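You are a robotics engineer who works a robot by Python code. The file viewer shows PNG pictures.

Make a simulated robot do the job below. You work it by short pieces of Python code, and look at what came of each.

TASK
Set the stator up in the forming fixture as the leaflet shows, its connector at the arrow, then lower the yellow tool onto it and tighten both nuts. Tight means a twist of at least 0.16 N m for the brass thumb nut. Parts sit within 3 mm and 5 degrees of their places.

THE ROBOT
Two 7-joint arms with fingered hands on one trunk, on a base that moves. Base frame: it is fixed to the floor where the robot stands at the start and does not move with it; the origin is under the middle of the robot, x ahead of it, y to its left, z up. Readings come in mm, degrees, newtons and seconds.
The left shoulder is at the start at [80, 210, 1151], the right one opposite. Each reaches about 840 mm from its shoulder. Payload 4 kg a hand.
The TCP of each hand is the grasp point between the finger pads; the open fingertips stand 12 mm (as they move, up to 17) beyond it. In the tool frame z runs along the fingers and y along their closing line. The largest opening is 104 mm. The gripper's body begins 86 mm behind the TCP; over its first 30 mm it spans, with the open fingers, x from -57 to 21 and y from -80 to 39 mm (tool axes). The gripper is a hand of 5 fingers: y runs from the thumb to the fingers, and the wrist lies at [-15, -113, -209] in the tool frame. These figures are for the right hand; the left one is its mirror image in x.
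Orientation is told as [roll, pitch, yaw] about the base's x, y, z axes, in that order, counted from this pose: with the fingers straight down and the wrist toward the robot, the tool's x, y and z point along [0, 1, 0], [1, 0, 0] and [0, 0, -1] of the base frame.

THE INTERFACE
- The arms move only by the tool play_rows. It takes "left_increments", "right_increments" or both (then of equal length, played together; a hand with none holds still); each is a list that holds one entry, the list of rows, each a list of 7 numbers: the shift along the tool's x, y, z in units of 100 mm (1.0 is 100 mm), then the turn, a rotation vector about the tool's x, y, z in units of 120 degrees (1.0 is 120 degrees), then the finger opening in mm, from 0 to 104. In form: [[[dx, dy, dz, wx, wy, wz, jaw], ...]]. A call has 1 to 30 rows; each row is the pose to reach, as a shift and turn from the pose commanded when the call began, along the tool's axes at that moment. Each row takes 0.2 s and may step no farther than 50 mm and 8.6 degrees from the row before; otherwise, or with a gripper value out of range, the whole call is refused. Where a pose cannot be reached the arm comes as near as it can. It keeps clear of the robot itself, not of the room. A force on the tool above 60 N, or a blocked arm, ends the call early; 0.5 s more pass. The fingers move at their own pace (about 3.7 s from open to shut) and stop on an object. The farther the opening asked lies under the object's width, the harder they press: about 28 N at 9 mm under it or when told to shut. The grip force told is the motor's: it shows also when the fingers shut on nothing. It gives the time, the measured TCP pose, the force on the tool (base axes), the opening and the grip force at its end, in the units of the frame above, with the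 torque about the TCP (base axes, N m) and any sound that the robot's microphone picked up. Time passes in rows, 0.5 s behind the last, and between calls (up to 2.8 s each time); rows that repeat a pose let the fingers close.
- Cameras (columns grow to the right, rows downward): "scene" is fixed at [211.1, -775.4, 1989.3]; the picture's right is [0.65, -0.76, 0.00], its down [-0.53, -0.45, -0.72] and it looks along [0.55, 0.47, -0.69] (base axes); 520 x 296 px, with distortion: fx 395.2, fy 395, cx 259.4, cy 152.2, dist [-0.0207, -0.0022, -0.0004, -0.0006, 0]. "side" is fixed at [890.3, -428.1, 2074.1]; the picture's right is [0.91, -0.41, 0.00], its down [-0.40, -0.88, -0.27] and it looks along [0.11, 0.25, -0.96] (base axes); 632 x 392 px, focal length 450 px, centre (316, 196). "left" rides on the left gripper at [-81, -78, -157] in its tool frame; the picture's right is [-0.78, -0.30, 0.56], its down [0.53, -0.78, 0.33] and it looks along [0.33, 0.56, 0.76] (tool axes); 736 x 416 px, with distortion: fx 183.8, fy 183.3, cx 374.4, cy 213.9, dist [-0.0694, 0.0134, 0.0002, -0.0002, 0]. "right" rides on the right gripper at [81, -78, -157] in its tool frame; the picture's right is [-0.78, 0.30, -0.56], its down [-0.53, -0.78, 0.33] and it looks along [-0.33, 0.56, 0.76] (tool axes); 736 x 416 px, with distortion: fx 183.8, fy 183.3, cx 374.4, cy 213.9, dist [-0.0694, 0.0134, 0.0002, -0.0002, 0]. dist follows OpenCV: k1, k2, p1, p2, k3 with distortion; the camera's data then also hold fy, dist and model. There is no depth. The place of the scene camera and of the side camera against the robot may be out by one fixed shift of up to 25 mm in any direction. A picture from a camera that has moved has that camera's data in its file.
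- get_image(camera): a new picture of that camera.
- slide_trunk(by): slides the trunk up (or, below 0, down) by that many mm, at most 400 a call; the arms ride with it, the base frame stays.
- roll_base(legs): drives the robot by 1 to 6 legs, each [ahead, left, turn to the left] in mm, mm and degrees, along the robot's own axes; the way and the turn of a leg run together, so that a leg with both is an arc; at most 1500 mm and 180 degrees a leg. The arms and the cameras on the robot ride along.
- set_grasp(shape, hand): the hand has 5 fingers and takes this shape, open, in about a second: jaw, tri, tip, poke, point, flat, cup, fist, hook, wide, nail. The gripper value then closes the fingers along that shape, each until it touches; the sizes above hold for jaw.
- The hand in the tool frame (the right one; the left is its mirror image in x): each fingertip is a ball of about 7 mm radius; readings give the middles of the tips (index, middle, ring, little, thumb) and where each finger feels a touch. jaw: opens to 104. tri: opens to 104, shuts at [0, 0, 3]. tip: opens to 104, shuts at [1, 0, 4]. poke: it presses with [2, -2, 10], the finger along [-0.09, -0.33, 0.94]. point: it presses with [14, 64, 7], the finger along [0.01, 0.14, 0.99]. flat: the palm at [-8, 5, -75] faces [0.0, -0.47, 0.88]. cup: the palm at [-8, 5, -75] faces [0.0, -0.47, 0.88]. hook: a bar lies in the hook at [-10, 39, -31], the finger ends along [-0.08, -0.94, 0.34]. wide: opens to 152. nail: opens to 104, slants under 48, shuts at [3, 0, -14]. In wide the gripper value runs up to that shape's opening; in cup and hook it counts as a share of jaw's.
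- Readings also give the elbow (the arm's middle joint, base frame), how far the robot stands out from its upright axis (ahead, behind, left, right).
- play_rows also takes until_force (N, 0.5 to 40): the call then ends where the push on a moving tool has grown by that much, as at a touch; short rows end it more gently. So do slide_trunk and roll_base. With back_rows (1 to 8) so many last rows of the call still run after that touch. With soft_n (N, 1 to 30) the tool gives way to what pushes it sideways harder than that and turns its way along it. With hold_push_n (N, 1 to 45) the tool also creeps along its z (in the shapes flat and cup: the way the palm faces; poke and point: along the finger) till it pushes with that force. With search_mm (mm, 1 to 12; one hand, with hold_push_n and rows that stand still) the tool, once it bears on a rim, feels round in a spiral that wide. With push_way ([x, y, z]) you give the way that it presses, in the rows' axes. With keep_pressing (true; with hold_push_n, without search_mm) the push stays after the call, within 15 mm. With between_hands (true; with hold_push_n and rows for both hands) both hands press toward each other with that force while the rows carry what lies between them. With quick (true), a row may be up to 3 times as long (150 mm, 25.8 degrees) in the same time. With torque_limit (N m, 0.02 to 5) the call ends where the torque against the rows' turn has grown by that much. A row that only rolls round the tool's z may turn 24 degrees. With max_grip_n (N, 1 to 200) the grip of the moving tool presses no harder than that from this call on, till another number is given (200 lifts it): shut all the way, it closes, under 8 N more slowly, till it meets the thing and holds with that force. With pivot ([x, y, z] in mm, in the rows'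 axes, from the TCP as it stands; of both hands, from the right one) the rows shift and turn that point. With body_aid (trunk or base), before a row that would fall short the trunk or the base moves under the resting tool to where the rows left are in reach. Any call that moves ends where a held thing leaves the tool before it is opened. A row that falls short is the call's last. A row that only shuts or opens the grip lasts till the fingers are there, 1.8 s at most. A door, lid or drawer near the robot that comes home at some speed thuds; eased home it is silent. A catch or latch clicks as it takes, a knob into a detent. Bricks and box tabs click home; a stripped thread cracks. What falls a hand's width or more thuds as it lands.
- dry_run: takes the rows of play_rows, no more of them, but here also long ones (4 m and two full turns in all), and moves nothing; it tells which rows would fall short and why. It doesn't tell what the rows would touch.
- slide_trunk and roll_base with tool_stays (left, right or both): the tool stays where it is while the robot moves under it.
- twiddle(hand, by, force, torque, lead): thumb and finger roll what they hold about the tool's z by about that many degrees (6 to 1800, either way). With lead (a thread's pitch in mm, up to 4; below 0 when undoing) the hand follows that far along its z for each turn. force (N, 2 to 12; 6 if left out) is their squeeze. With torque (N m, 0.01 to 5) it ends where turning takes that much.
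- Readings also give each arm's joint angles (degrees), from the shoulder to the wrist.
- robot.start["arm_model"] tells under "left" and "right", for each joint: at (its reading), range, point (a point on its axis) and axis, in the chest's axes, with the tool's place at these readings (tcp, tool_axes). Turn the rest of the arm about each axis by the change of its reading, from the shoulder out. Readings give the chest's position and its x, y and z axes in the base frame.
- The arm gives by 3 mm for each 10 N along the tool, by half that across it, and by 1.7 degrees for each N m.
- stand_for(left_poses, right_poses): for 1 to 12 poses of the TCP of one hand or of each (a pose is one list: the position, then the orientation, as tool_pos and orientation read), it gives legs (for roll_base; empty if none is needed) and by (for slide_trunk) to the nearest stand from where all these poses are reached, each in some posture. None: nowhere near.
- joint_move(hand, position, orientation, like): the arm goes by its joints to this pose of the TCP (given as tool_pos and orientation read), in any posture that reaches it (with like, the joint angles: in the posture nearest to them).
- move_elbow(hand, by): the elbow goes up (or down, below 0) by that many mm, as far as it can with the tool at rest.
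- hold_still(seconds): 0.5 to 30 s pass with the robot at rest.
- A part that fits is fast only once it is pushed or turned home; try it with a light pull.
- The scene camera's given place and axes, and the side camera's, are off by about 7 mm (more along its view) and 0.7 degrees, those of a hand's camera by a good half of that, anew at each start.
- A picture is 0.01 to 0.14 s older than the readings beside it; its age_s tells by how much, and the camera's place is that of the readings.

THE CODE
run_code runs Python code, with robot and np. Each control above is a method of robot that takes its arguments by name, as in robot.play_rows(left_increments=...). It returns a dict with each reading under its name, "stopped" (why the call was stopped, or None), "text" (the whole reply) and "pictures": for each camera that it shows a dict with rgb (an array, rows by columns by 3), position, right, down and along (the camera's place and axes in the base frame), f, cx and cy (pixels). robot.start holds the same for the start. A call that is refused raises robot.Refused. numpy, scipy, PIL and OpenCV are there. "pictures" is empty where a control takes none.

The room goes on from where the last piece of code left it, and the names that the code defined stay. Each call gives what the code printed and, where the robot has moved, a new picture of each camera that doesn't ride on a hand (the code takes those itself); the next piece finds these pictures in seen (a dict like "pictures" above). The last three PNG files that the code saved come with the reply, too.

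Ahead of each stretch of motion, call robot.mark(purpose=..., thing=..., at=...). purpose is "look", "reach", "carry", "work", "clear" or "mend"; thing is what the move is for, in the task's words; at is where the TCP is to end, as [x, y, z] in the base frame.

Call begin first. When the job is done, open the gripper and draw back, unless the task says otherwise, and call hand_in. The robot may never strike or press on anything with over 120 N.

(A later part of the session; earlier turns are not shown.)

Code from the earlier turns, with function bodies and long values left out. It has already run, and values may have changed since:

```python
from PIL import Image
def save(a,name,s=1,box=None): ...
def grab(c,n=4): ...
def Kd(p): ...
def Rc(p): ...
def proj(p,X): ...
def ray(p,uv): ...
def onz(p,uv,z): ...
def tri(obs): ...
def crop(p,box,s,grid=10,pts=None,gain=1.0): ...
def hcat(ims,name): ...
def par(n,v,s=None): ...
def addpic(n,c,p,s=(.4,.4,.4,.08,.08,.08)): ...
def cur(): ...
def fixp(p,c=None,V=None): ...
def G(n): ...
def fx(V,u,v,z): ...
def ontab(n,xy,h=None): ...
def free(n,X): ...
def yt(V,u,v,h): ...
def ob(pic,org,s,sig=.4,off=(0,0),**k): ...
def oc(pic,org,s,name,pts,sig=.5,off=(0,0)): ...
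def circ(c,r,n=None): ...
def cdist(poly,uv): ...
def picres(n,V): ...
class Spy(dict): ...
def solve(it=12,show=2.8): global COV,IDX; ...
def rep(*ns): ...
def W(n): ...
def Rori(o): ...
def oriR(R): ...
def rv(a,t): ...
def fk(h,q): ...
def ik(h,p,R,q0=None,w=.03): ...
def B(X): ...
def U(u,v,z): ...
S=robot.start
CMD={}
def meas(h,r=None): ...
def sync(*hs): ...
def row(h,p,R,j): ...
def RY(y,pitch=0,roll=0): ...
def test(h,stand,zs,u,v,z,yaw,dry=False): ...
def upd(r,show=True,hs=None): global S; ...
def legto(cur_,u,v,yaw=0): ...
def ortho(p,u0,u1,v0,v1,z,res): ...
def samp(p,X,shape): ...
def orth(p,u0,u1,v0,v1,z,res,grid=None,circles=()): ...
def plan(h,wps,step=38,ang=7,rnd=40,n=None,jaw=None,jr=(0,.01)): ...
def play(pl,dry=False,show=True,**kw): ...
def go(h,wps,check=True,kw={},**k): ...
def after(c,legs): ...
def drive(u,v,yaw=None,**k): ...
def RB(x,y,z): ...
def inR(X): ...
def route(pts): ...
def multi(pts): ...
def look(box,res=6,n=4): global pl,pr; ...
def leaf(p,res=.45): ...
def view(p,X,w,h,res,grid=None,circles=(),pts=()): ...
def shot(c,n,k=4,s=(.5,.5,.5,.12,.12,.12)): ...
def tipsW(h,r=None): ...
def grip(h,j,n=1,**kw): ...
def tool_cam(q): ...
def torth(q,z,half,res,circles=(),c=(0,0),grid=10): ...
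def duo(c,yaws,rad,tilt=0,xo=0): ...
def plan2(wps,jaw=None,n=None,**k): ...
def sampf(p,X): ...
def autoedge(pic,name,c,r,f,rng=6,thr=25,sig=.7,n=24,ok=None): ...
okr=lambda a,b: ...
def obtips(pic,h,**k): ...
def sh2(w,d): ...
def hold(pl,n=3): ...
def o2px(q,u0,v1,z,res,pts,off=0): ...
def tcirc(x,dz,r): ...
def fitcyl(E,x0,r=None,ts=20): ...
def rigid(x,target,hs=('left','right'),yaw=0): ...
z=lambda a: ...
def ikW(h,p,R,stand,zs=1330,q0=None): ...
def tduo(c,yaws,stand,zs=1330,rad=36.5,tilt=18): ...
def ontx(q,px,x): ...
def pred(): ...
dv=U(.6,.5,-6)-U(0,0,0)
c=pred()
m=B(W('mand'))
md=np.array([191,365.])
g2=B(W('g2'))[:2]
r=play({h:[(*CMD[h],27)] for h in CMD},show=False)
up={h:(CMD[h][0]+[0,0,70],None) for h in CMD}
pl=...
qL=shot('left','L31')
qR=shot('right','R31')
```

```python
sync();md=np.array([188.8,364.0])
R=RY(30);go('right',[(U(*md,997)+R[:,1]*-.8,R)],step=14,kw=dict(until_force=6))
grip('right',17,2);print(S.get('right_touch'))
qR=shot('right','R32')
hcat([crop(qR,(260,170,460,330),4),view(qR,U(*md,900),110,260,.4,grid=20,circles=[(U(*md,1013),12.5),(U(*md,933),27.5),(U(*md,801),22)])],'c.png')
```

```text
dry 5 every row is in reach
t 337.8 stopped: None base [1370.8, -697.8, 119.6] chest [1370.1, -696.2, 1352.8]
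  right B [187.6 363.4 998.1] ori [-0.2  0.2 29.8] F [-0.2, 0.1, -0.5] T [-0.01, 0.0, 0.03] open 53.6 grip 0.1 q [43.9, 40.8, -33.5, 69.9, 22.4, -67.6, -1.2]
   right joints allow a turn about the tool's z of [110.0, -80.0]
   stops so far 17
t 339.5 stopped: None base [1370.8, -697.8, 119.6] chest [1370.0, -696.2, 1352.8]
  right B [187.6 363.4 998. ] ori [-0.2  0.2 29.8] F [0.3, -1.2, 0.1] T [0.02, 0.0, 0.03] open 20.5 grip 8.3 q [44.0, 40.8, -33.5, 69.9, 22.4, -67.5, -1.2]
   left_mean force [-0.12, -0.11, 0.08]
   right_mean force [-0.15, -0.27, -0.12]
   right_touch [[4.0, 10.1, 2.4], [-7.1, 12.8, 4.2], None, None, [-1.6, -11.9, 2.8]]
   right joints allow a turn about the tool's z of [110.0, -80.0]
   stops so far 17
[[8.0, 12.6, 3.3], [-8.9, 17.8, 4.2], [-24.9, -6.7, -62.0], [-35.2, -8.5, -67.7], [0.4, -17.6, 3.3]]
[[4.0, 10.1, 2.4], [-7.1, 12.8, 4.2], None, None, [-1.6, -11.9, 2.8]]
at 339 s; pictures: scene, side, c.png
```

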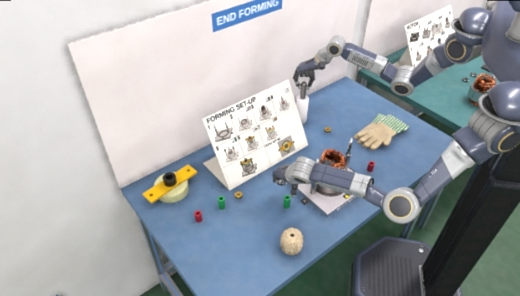

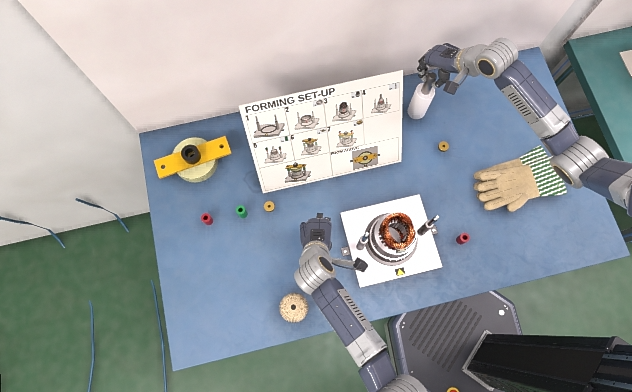

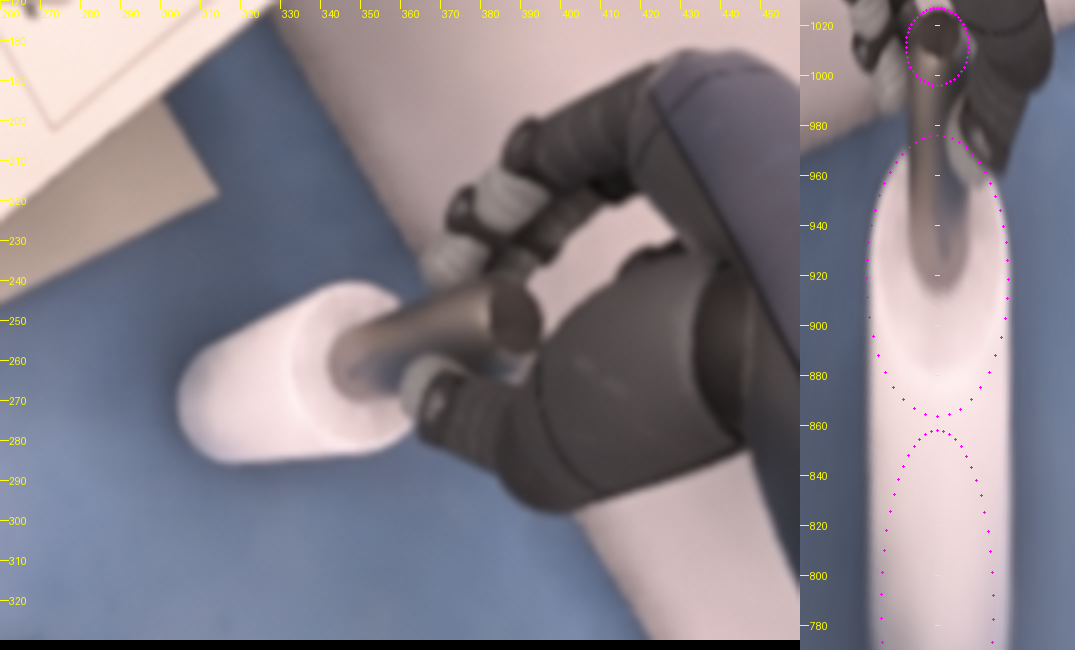

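```python
grip('right',10,1);print(S.get('right_touch'))
robot.mark(purpose='carry',thing='white mandrel',at=list(U(0,0,1021)))
p,R=CMD['right'];gm=meas('right')
r=play(hold({'right':plan('right',[(p+[0,0,24],None)],step=8)},1));print(S.get('right_touch'),S['right_fingertips'])
qR=shot('right','R33');dz=meas('right')[0][2]-gm[0][2]
hcat([crop(qR,(260,170,460,330),4),view(qR,U(*md,900+dz),110,260,.4,grid=20,circles=[(U(*md,1013+dz),12.5),(U(*md,933+dz),27.5),(U(*md,801+dz),22)])],'c.png')
```

```text
t 340.9 stopped: None base [1370.8, -697.8, 119.6] chest [1369.9, -696.4, 1352.8]
  right B [187.8 363.7 998.3] ori [-0.2  0.1 29.8] F [-0.8, -0.9, 0.1] T [-0.02, -0.01, 0.02] open 17.5 grip 16.5 q [44.0, 40.9, -33.5, 69.8, 22.5, -67.5, -1.3]
   left_mean force [-0.09, -0.2, -0.1]
   right_mean force [-0.29, -0.53, -0.14]
   right_touch [[4.5, 8.0, 3.4], [-7.4, 12.9, 4.6], None, None, [-2.4, -12.1, 2.5]]
   right joints allow a turn about the tool's z of [110.0, -80.0]
   stops so far 17
[[8.0, 11.6, 2.4], [-9.2, 17.0, 3.8], [-24.8, -3.6, -66.3], [-36.4, -6.0, -69.5], [0.3, -16.9, 2.8]]
[[4.5, 8.0, 3.4], [-7.4, 12.9, 4.6], None, None, [-2.4, -12.1, 2.5]]
t 343.2 stopped: None base [1370.8, -697.8, 119.6] chest [1370.6, -693.9, 1353.5]
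  right B [ 187.   363.2 1021.8] ori [-0.2  0.2 29.8] F [0.0, 0.3, -7.4] T [0.0, 0.02, 0.0] open 16.0 grip 19.1 q [43.9, 42.6, -32.7, 72.3, 22.9, -71.5, -0.6]
   right_touch [[5.7, 8.7, 3.0], [-7.0, 13.9, 4.8], None, None, [-2.7, -12.1, 3.8]]
   right joints allow a turn about the tool's z of [110.0, -80.0]
   stops so far 17
[[5.7, 8.7, 3.0], [-7.0, 13.9, 4.8], None, None, [-2.7, -12.1, 3.8]] [[8.6, 12.1, 2.6], [-7.7, 17.8, 4.6], [-24.8, -3.6, -66.3], [-36.4, -6.0, -69.5], [-1.1, -16.1, 3.3]]
at 343 s; pictures: scene, side, c.png
```

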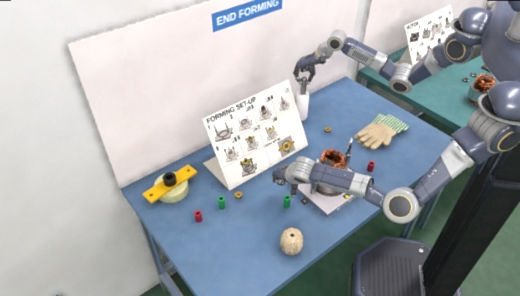

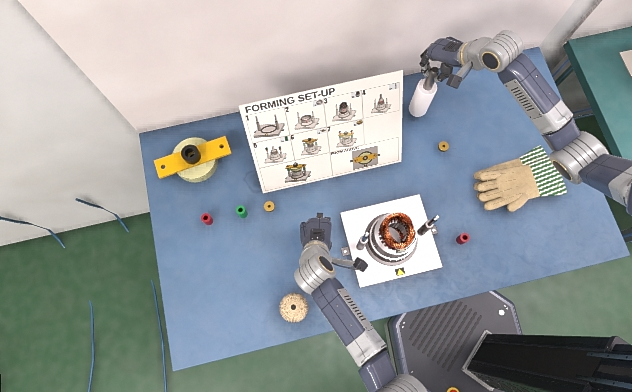

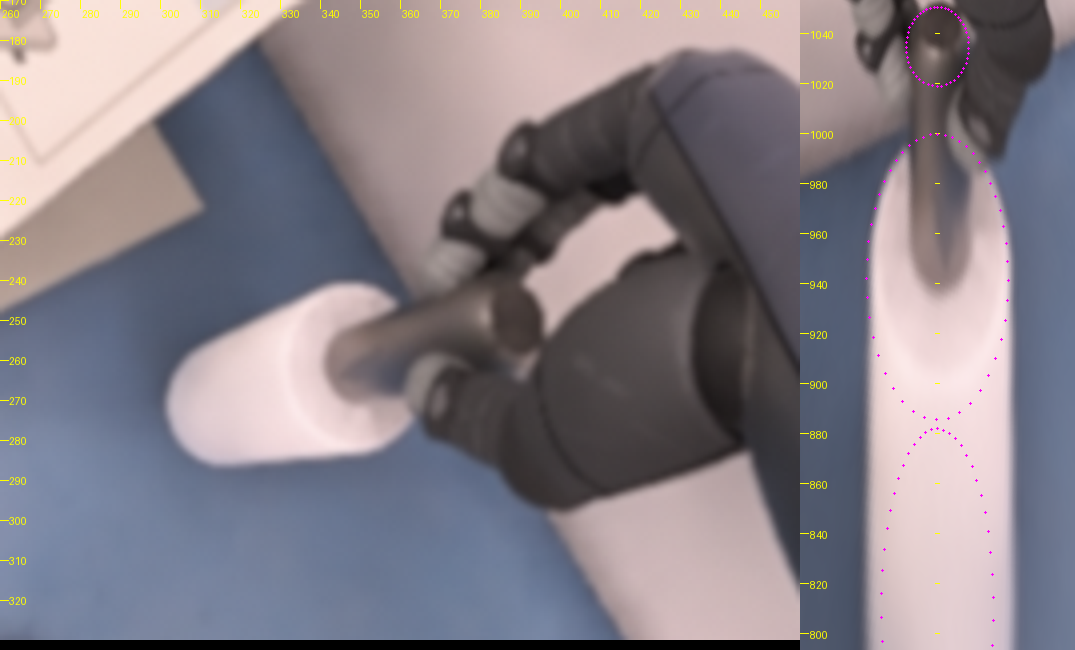

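```python
go('right',[(U(180,190,1130),RY(42)),(U(20,110,1176),RY(54)),(U(0,0,1176),RY(60))],step=26,rnd=70)
print(S.get('right_touch'))
qL=shot('left','L34');qR=shot('right','R34');qS=shot('side','S34');qC=shot('scene','C34')
dz=meas('right')[0][2]-gm[0][2]
cs=[(U(0,0,1013+dz),12.5),(U(0,0,933+dz),27.5),(U(0,0,801+dz),27.5)]
hcat([Image.fromarray(q['rgb'].astype(np.uint8)) for q in(qL,qR)],'a.png')
hcat([view(q,U(0,0,1040),130,320,.4,grid=20,circles=cs) for q in(qL,qR,qS,qC)],'c.png')
```

```text
dry 22 every row is in reach
t 348.8 stopped: None base [1370.8, -697.8, 119.6] chest [1368.7, -695.4, 1353.8]
  right B [  -4.3    0.1 1176.8] ori [-0.2  0.3 59.8] F [0.2, -0.3, -8.4] T [-0.01, 0.01, 0.01] open 15.6 grip 18.0 q [8.6, 51.2, -44.6, 112.7, 25.7, -111.4, 33.5]
   right_touch [[4.8, 7.5, 3.9], [-8.6, 13.0, 4.9], None, None, [-3.6, -11.5, 2.6]]
   right joints allow a turn about the tool's z of [130.0, -210.0]
   stops so far 17
[[4.8, 7.5, 3.9], [-8.6, 13.0, 4.9], None, None, [-3.6, -11.5, 2.6]]
at 349 s; pictures: scene, side, a.png, c.png
```

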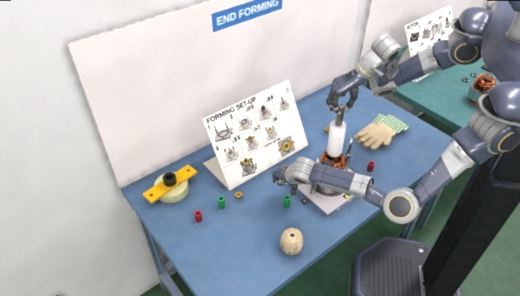

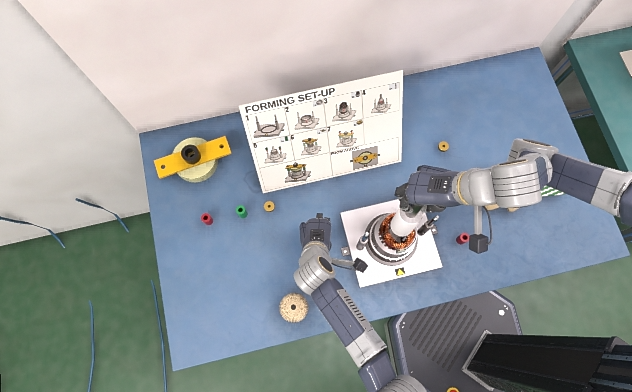

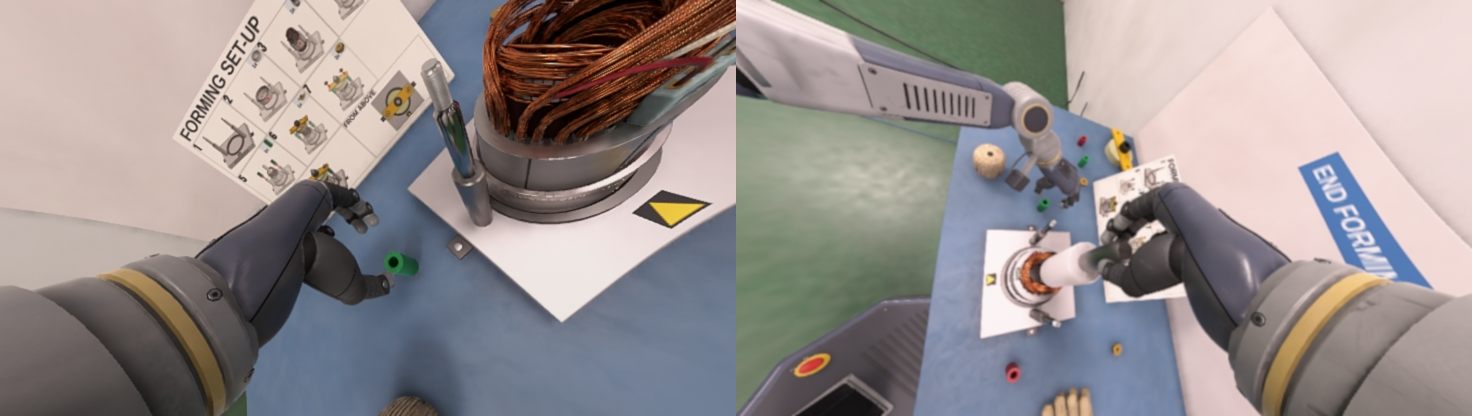

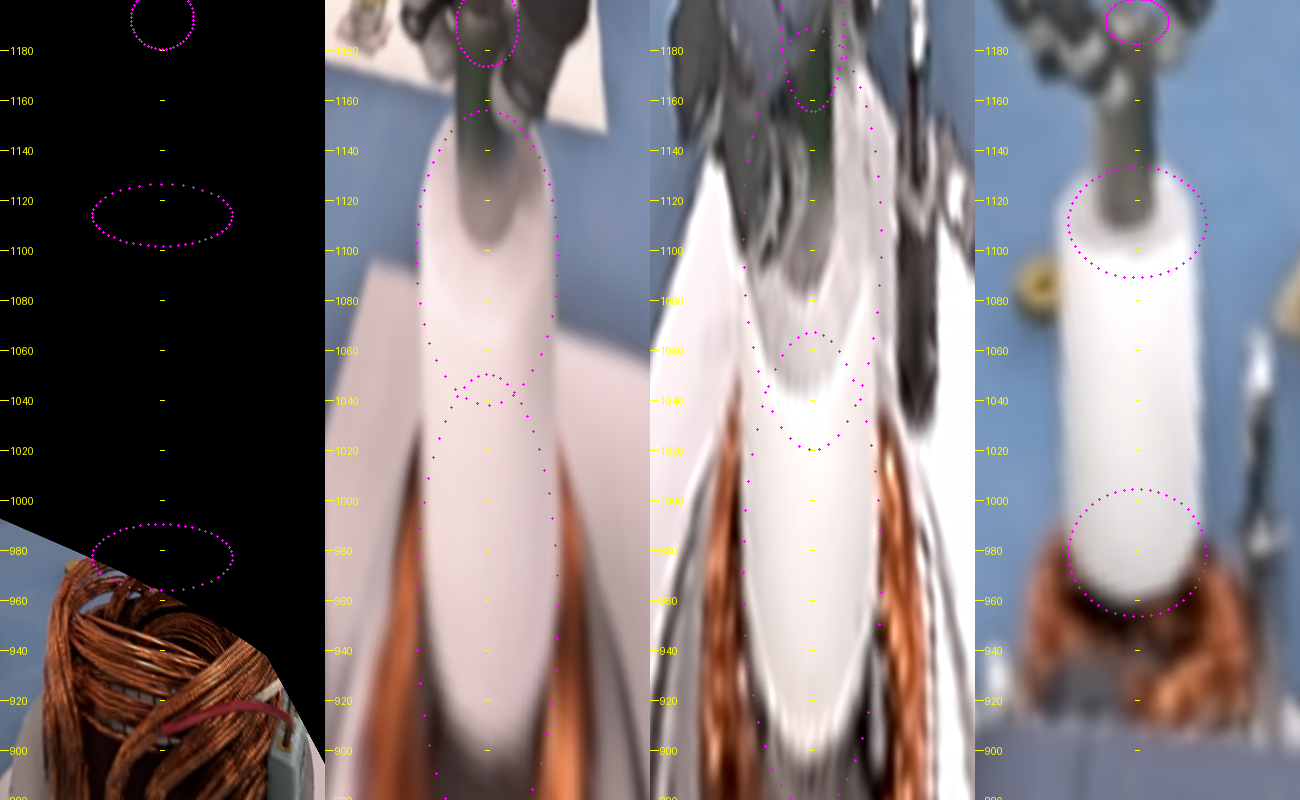

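```python
p,R=CMD['right'];dv=U(1.5,-1.5,0)-U(0,0,0)
r=go('right',[(p+dv+[0,0,-10],None),(p+dv+[0,0,-162],None)],step=8,rnd=3,kw=dict(until_force=7))
print(S.get('right_touch'))
qL=shot('left','L35');qR=shot('right','R35');qS=shot('side','S35');qC=shot('scene','C35')
dz=meas('right')[0][2]-gm[0][2]
cs=[(U(0,0,1013+dz),12.5),(U(0,0,933+dz),27.5)]
hcat([Image.fromarray(q['rgb'].astype(np.uint8)) for q in(qL,qR)],'a.png')
hcat([view(q,U(0,0,980),130,320,.4,grid=20,circles=cs) for q in(qL,qR,qS,qC)],'c.png')
```

```text
dry 23 every row is in reach
t 356.0 stopped: stopped in row 23 (right hand): the force on the tool changed by as much as was asked; the commanded pose now lies on the row's line, as far along as the tool got base [1370.8, -697.8, 119.6] chest [1369.2, -696.7, 1354.3]
  right B [  -2.4   -2.3 1022.8] ori [-0.1  0.2 59.9] F [0.3, -0.7, -5.1] T [-0.04, 0.02, 0.02] open 16.4 grip 17.8 q [22.7, 23.6, -60.8, 108.4, 6.9, -85.1, 24.3]
   right_touch [[5.4, 8.2, 2.7], [-7.2, 12.3, 3.7], None, None, [-2.9, -12.6, 2.8]]
   right joints allow a turn about the tool's z of [60.0, -210.0]
   stops so far 17
   stopped in row 23 (right hand) the force on the tool changed by as much as was asked; the commanded pose now lies on the row's line, as far along as the tool got
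[[5.4, 8.2, 2.7], [-7.2, 12.3, 3.7], None, None, [-2.9, -12.6, 2.8]]
at 356 s; pictures: scene, side, a.png, c.png
```

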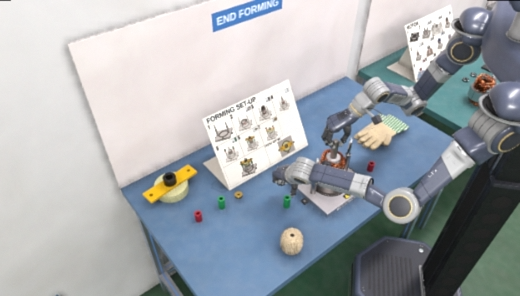

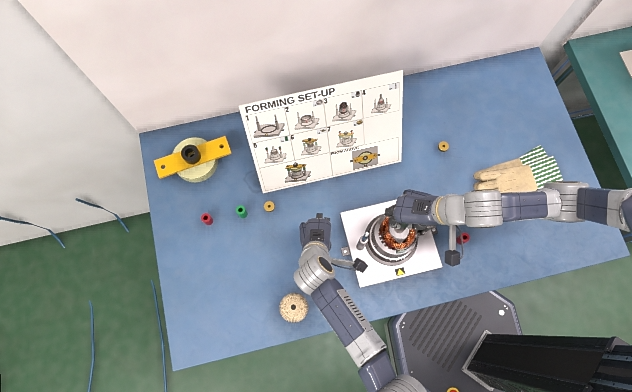

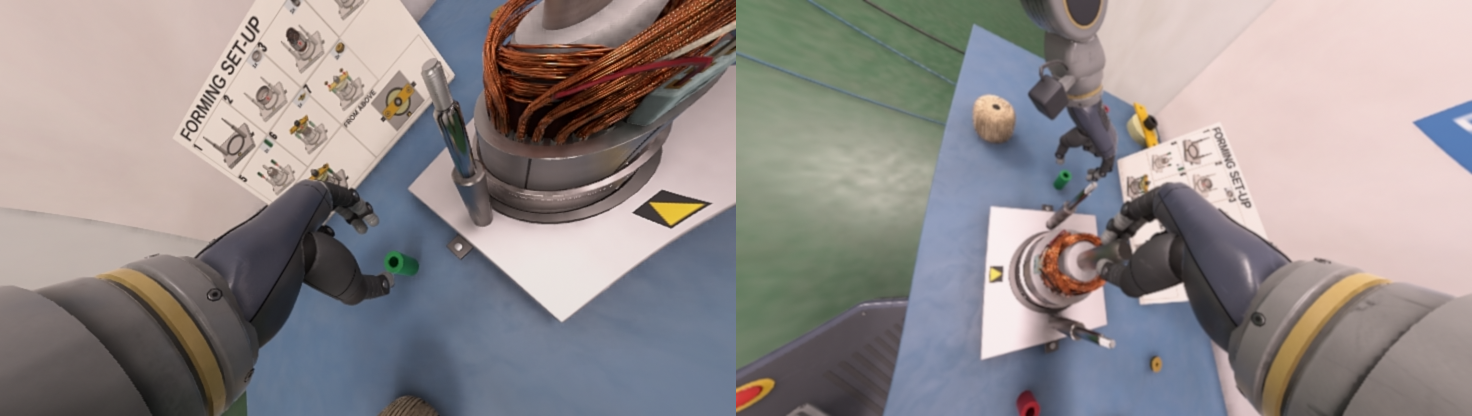

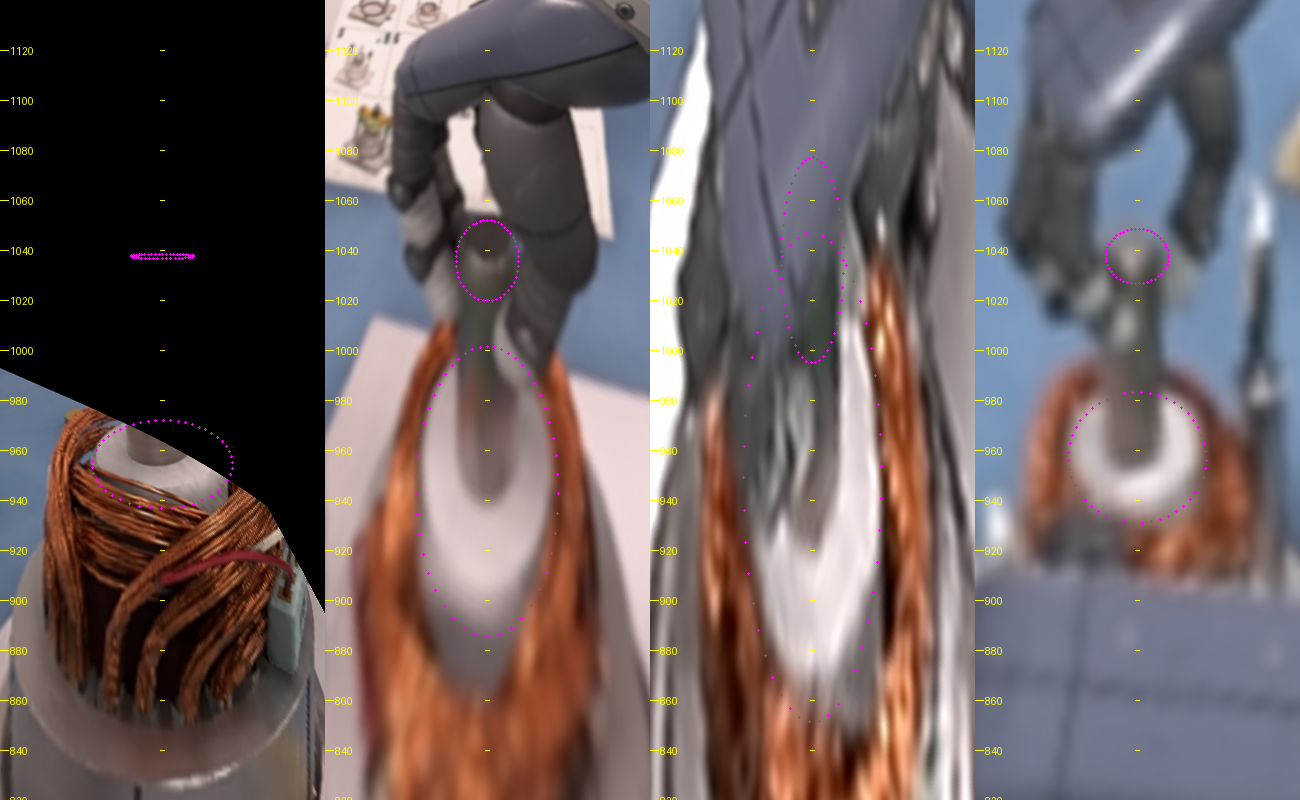

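```python
robot.mark(purpose='clear',thing='white mandrel',at=list(U(230,170,1010)))
p,R=CMD['right'];play({'right':[(p+[0,0,-1.5],R,10),(p+[0,0,-1.5],R,48)]},show=False);sync()
print(S['right_opening'],S.get('right_touch'))
g2=np.array([-195.3,28.2]);R=RY(-15)
robot.mark(purpose='reach',thing='green spacer',at=list(U(*g2,838)))
pl={'right':plan('right',[(CMD['right'][0]+[0,0,55],None),(U(140,100,1070),None),(U(230,170,1010),None)],rnd=20)}
pl['left']=plan('left',[(U(*g2,875)-2.5*R[:,0],R),(U(*g2,838)-2.5*R[:,0],R)],n=len(pl['right']),rnd=8)
if play(pl,dry=True): play(pl)
print(B(CMD['left'][0]))
qL=shot('left','L36');qR=shot('right','R36')
hcat([Image.fromarray(q['rgb'].astype(np.uint8)) for q in(qL,qR)],'a.png')
hcat([torth(qL,meas('left')[0][2]-849.5,50,.15,circles=[(2.5,0,12.5),(2.5,0,6)]),view(qR,U(0,0,940),260,260,.4,grid=20,circles=[(U(0,0,1036),12.5),(U(88,0,1005.5),4),(U(-88,0,1005.5),4)])],'c.png')
```

```text
47.6 None
dry 12 every row is in reach
t 361.5 stopped: None base [1370.8, -697.8, 119.6] chest [1370.6, -696.4, 1353.9]
  right B [ 229.6  171.8 1011.2] ori [-0.1  0.1 59.9] F [1.0, -0.4, 0.1] T [-0.02, 0.0, -0.01] open 47.6 grip 0.1 q [67.2, 13.9, -40.5, 108.6, 33.9, -89.7, -36.2]
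  left B [-192.7   29.2  838.7] ori [  0.2   0.  -14.9] F [-0.7, 0.3, -0.2] T [-0.02, -0.02, 0.01] open 50.0 grip 0.0 q [19.4, 43.5, -57.2, 39.5, 70.2, -45.9, -58.0]
   left joints allow a turn about the tool's z of [20.0, -130.0]
   right joints allow a turn about the tool's z of [100.0, -180.0]
   stops so far 17
[-192.9   27.6  838. ]
at 362 s; pictures: scene, side, a.png, c.png
```

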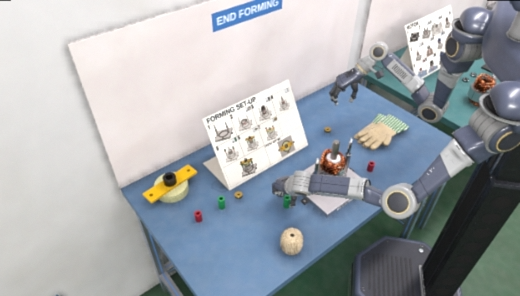

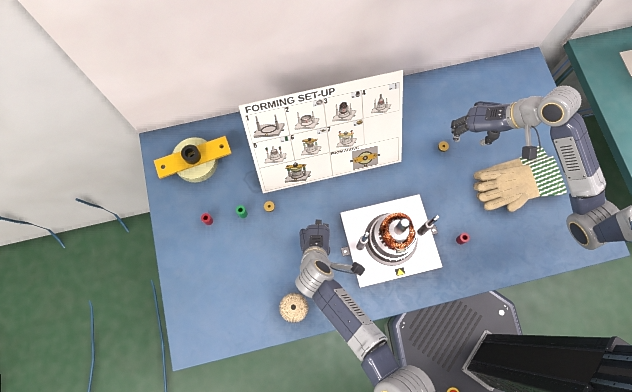

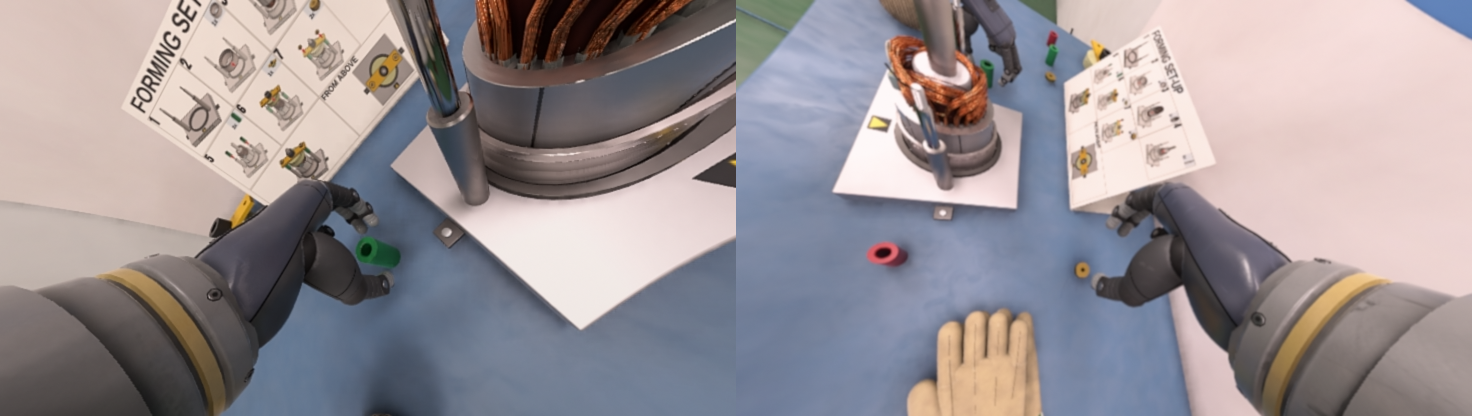

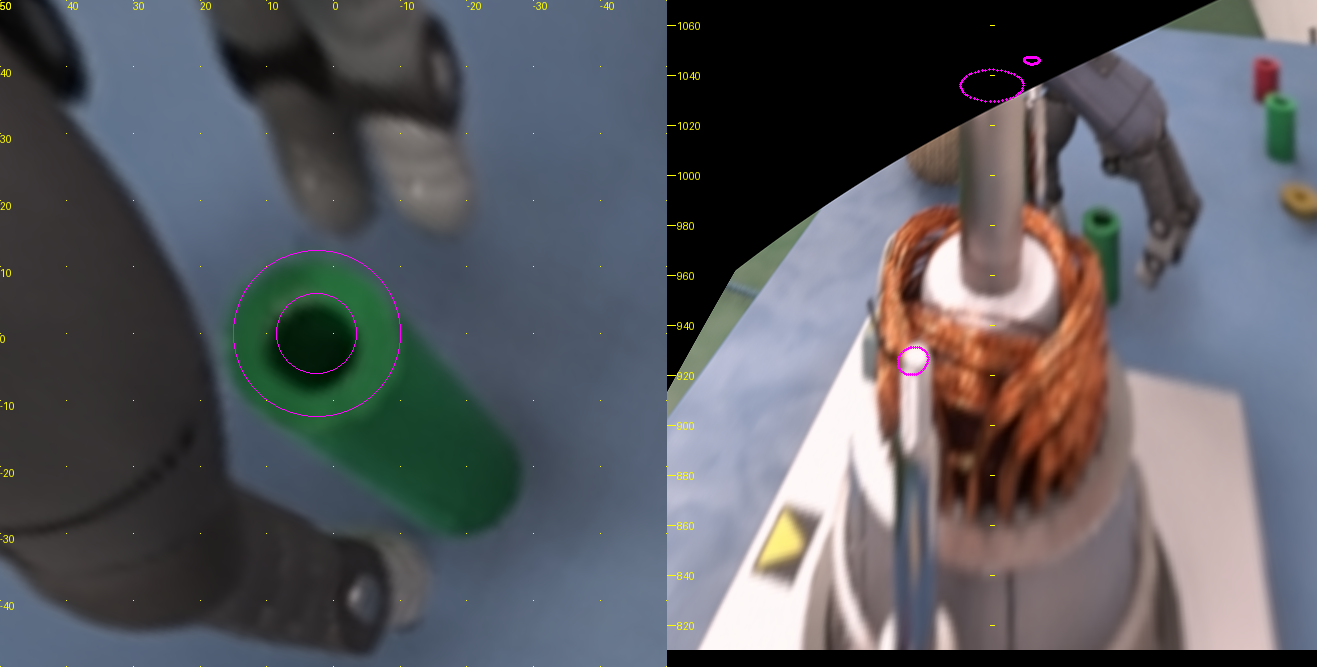

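```python
leaf(G('L36'),.3).save('a.png');leaf(G('R31'),.3).save('b.png')
```

```text
at 362 s; pictures: a.png, b.png
```

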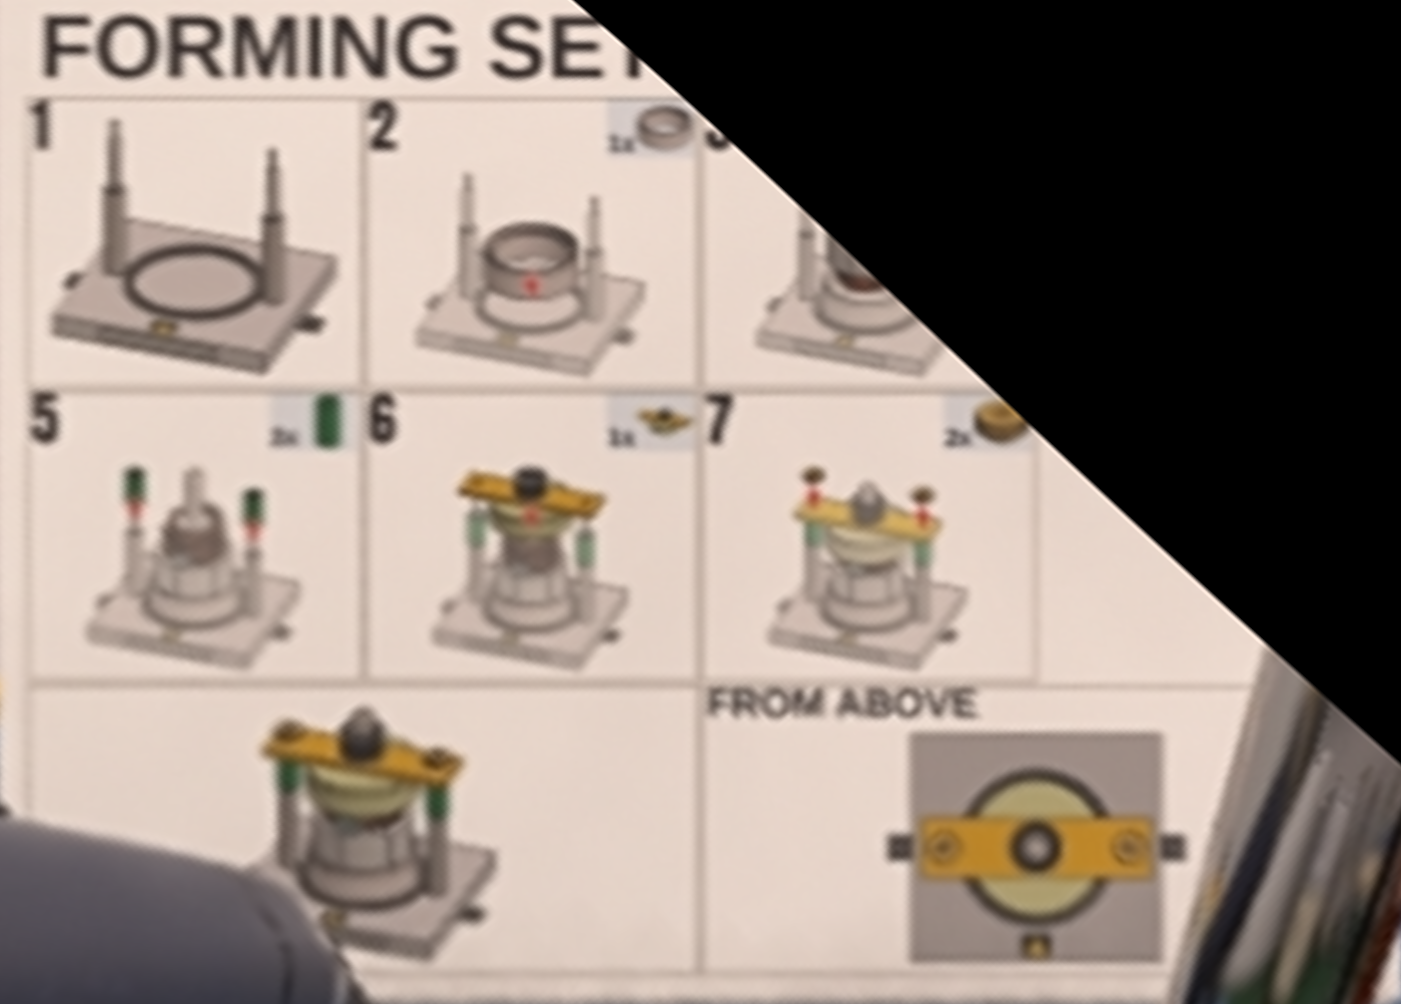

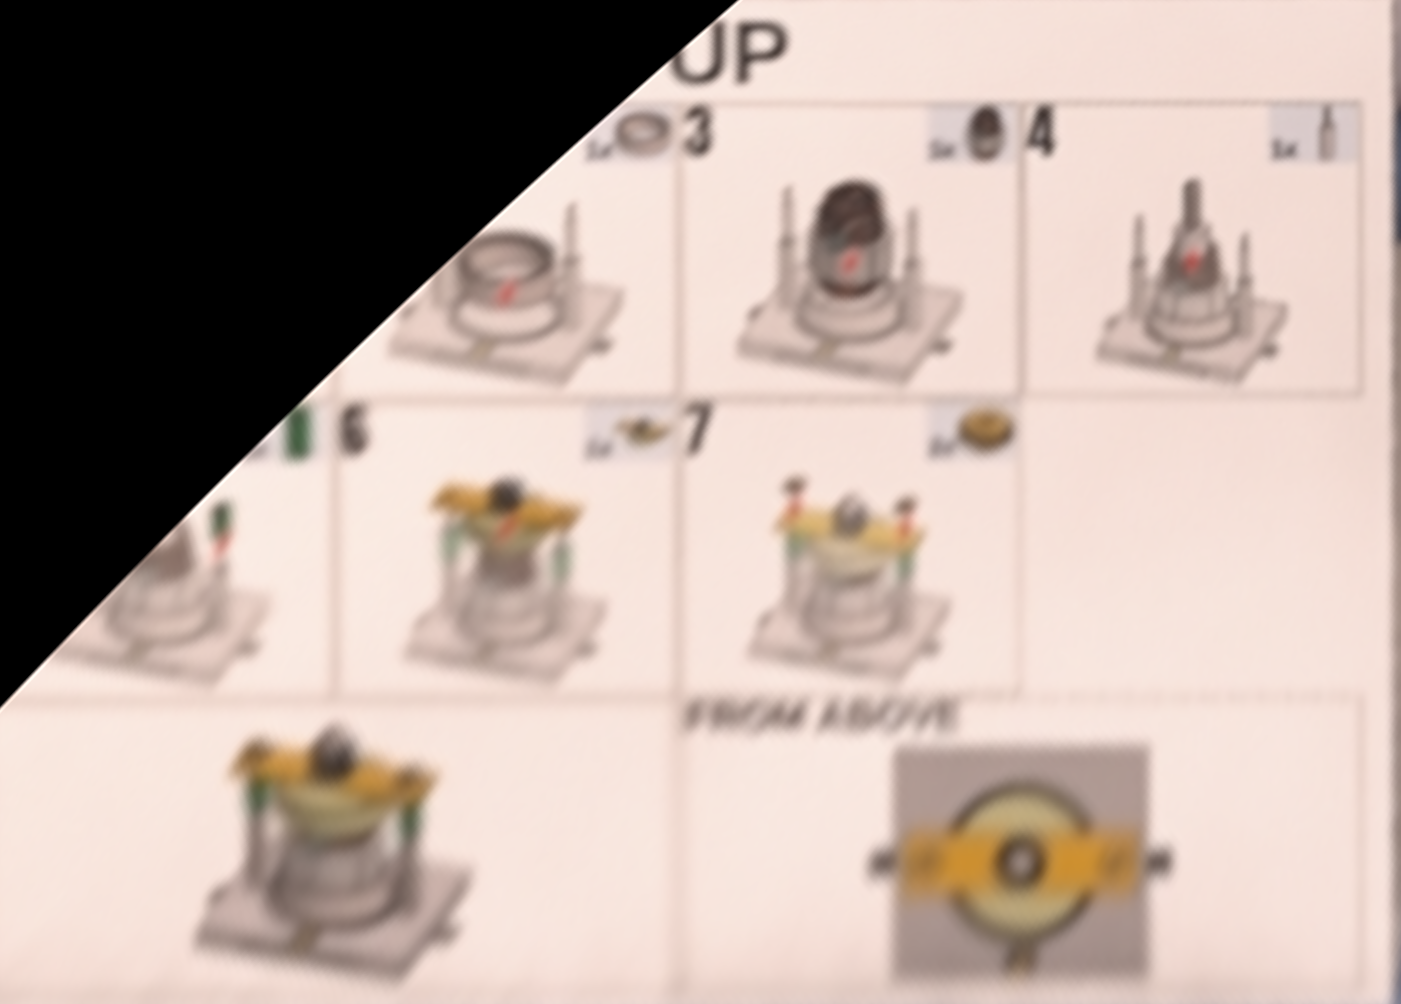

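```python
p,R=CMD['left'];p=p+R@[.3,-1.8,0]
play({'left':[(p,R,40),(p,R,16),(p,R,16)]});print(S.get('left_touch'),S['left_fingertips'])
qL=shot('left','L37');gs=meas('left')
a=torth(qL,gs[0][2]-849.5,50,.15,circles=[(2.5,0,12.5),(2.5,0,6)])
robot.mark(purpose='carry',thing='green spacer',at=list(U(88,0,962)))
R=RY(15)
if S['left_finger_force']>5:
    go('left',[(U(-192,20,1040),None),(U(-100,-50,1068),RY(-5)),(U(40,-50,1066),RY(10)),(U(88.04,0,1053)-2.5*R[:,0],R)],rnd=50)
qL=shot('left','L38');qR=shot('right','R38');zt=gs[0][2]-849.5
hcat([a,torth(qL,zt,50,.15,circles=[(2.5,0,12.5),(2.5,0,6)])],'a.png')
zc=meas('left')[0][2]-zt
cs=[(U(88.04,0,1005.5),4),(U(88.04,0,zc),12.5),(U(88.04,0,zc-48.9),12.5)]
hcat([view(q,U(88.04,0,1010),70,150,.18,grid=10,circles=cs) for q in(qL,qR)],'b.png')
hcat([Image.fromarray(q['rgb'].astype(np.uint8)) for q in(qL,qR)],'c.png')
```

```text
t 364.0 stopped: None base [1370.8, -697.8, 119.6] chest [1370.6, -696.5, 1353.9]
  left B [-193.3   26.9  837.4] ori [  0.2   0.  -14.9] F [-1.2, 0.4, -0.6] T [-0.02, -0.01, 0.04] open 20.1 grip 9.3 q [19.9, 43.3, -57.2, 40.0, 70.0, -46.2, -58.0]
   left_mean force [-0.01, -0.02, 0.07]
   left_touch [[-4.5, 11.1, 3.7], [5.3, 11.9, 4.1], None, None, [-1.1, -13.2, 1.8]]
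   right_mean force [0.08, 0.02, -0.02]
   left joints allow a turn about the tool's z of [30.0, -130.0]
   stops so far 17
[[-4.5, 11.1, 3.7], [5.3, 11.9, 4.1], None, None, [-1.1, -13.2, 1.8]] [[-8.2, 15.7, 4.0], [8.9, 16.1, 4.8], [25.4, -6.9, -64.4], [37.6, -5.3, -69.6], [0.0, -18.0, 2.2]]
dry 17 every row is in reach
t 368.6 stopped: None base [1370.8, -697.8, 119.6] chest [1370.3, -696.7, 1355.0]
  left B [  90.2    1.6 1051.7] ori [ 0.   0.2 15. ] F [-0.2, -0.2, -0.7] T [0.01, -0.03, 0.04] open 18.5 grip 8.9 q [1.5, 41.0, -69.2, 104.7, 12.0, -92.2, 50.1]
   left_touch [[-4.8, 10.7, 4.5], [6.4, 11.9, 4.5], None, None, [-1.0, -13.1, 3.1]]
   left joints allow a turn about the tool's z of [220.0, -40.0]
   stops so far 17
at 369 s; pictures: scene, side, a.png, b.png, c.png
```

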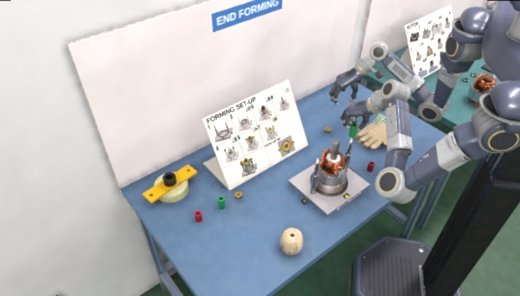

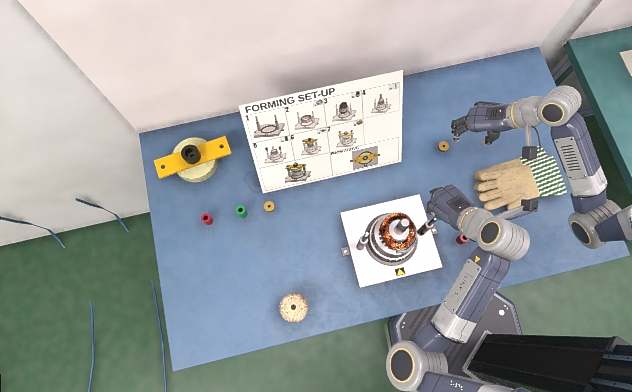

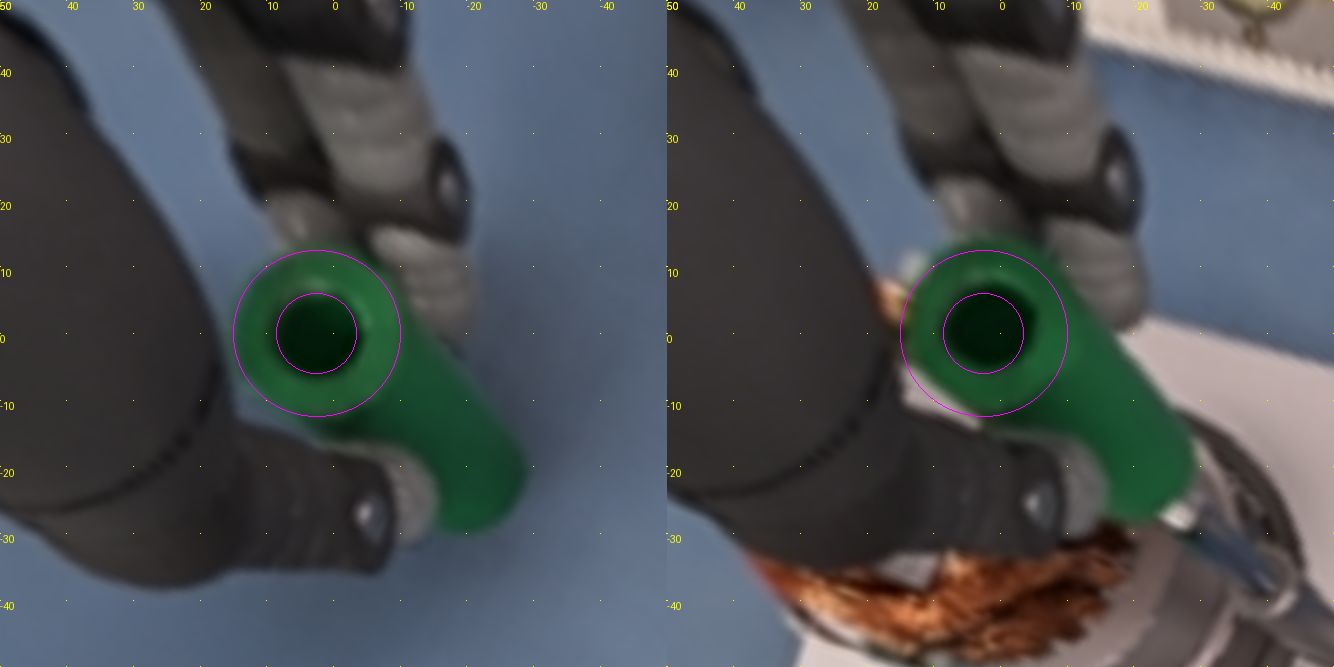

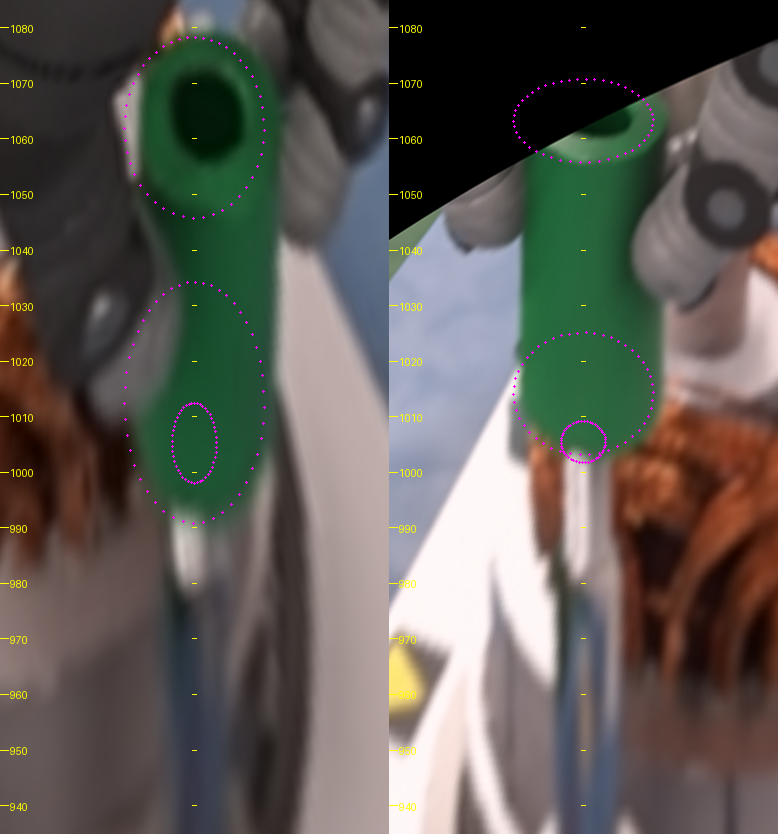

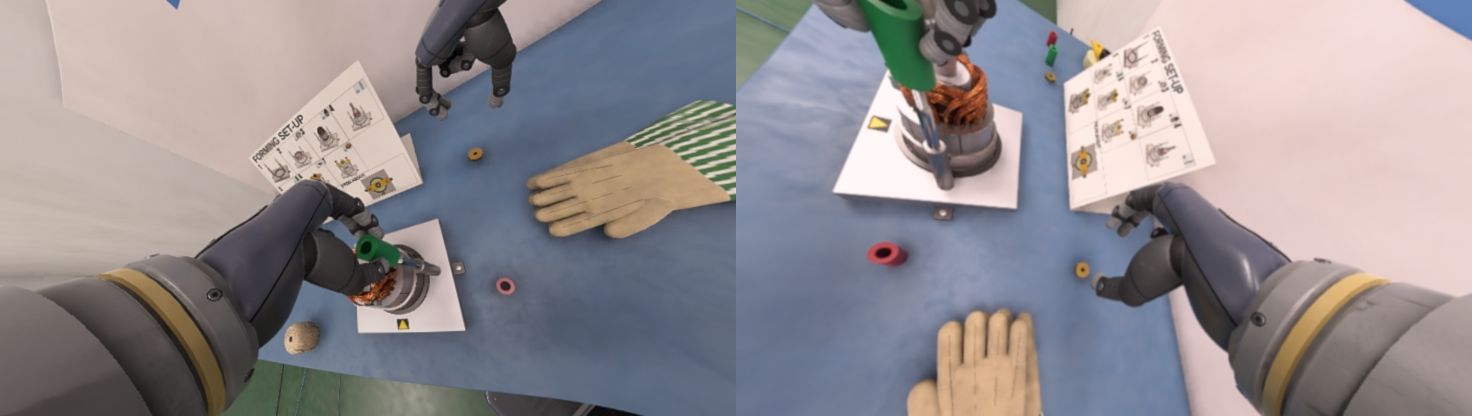

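```python
p,R=CMD['left'];dv=U(-1.06,-1.25,0)-U(0,0,0)
r=go('left',[(p+dv+[0,0,-5],None),(p+dv+[0,0,-95],None)],step=9,rnd=2,kw=dict(until_force=4))
qL=shot('left','L39');qR=shot('right','R39')
zc=meas('left')[0][2]-zt
cs=[(U(88.04,0,1005.5),4),(U(88.04,0,zc),12.5),(U(88.04,0,zc-48.9),12.5)]
hcat([view(q,U(88.04,0,960),70,150,.18,grid=10,circles=cs) for q in(qL,qR,G('R36'))],'b.png')
```

```text
dry 13 every row is in reach
t 373.1 stopped: stopped in row 13 (left hand): the force on the tool changed by as much as was asked; the commanded pose now lies on the row's line, as far along as the tool got base [1370.8, -697.8, 119.6] chest [1370.1, -696.8, 1355.1]
  left B [ 90.8   1.1 963.7] ori [ 0.   0.2 15. ] F [-0.5, -0.5, -0.4] T [-0.01, 0.01, -0.04] open 18.4 grip 7.7 q [8.4, 30.5, -78.0, 96.8, 2.6, -77.5, 49.7]
   left_touch [[-5.7, 10.1, 3.6], [6.7, 11.3, 3.3], None, None, [-0.5, -13.4, 3.2]]
   left joints allow a turn about the tool's z of [210.0, -70.0]
   stops so far 17
   stopped in row 13 (left hand) the force on the tool changed by as much as was asked; the commanded pose now lies on the row's line, as far along as the tool got
at 373 s; pictures: scene, side, b.png
```

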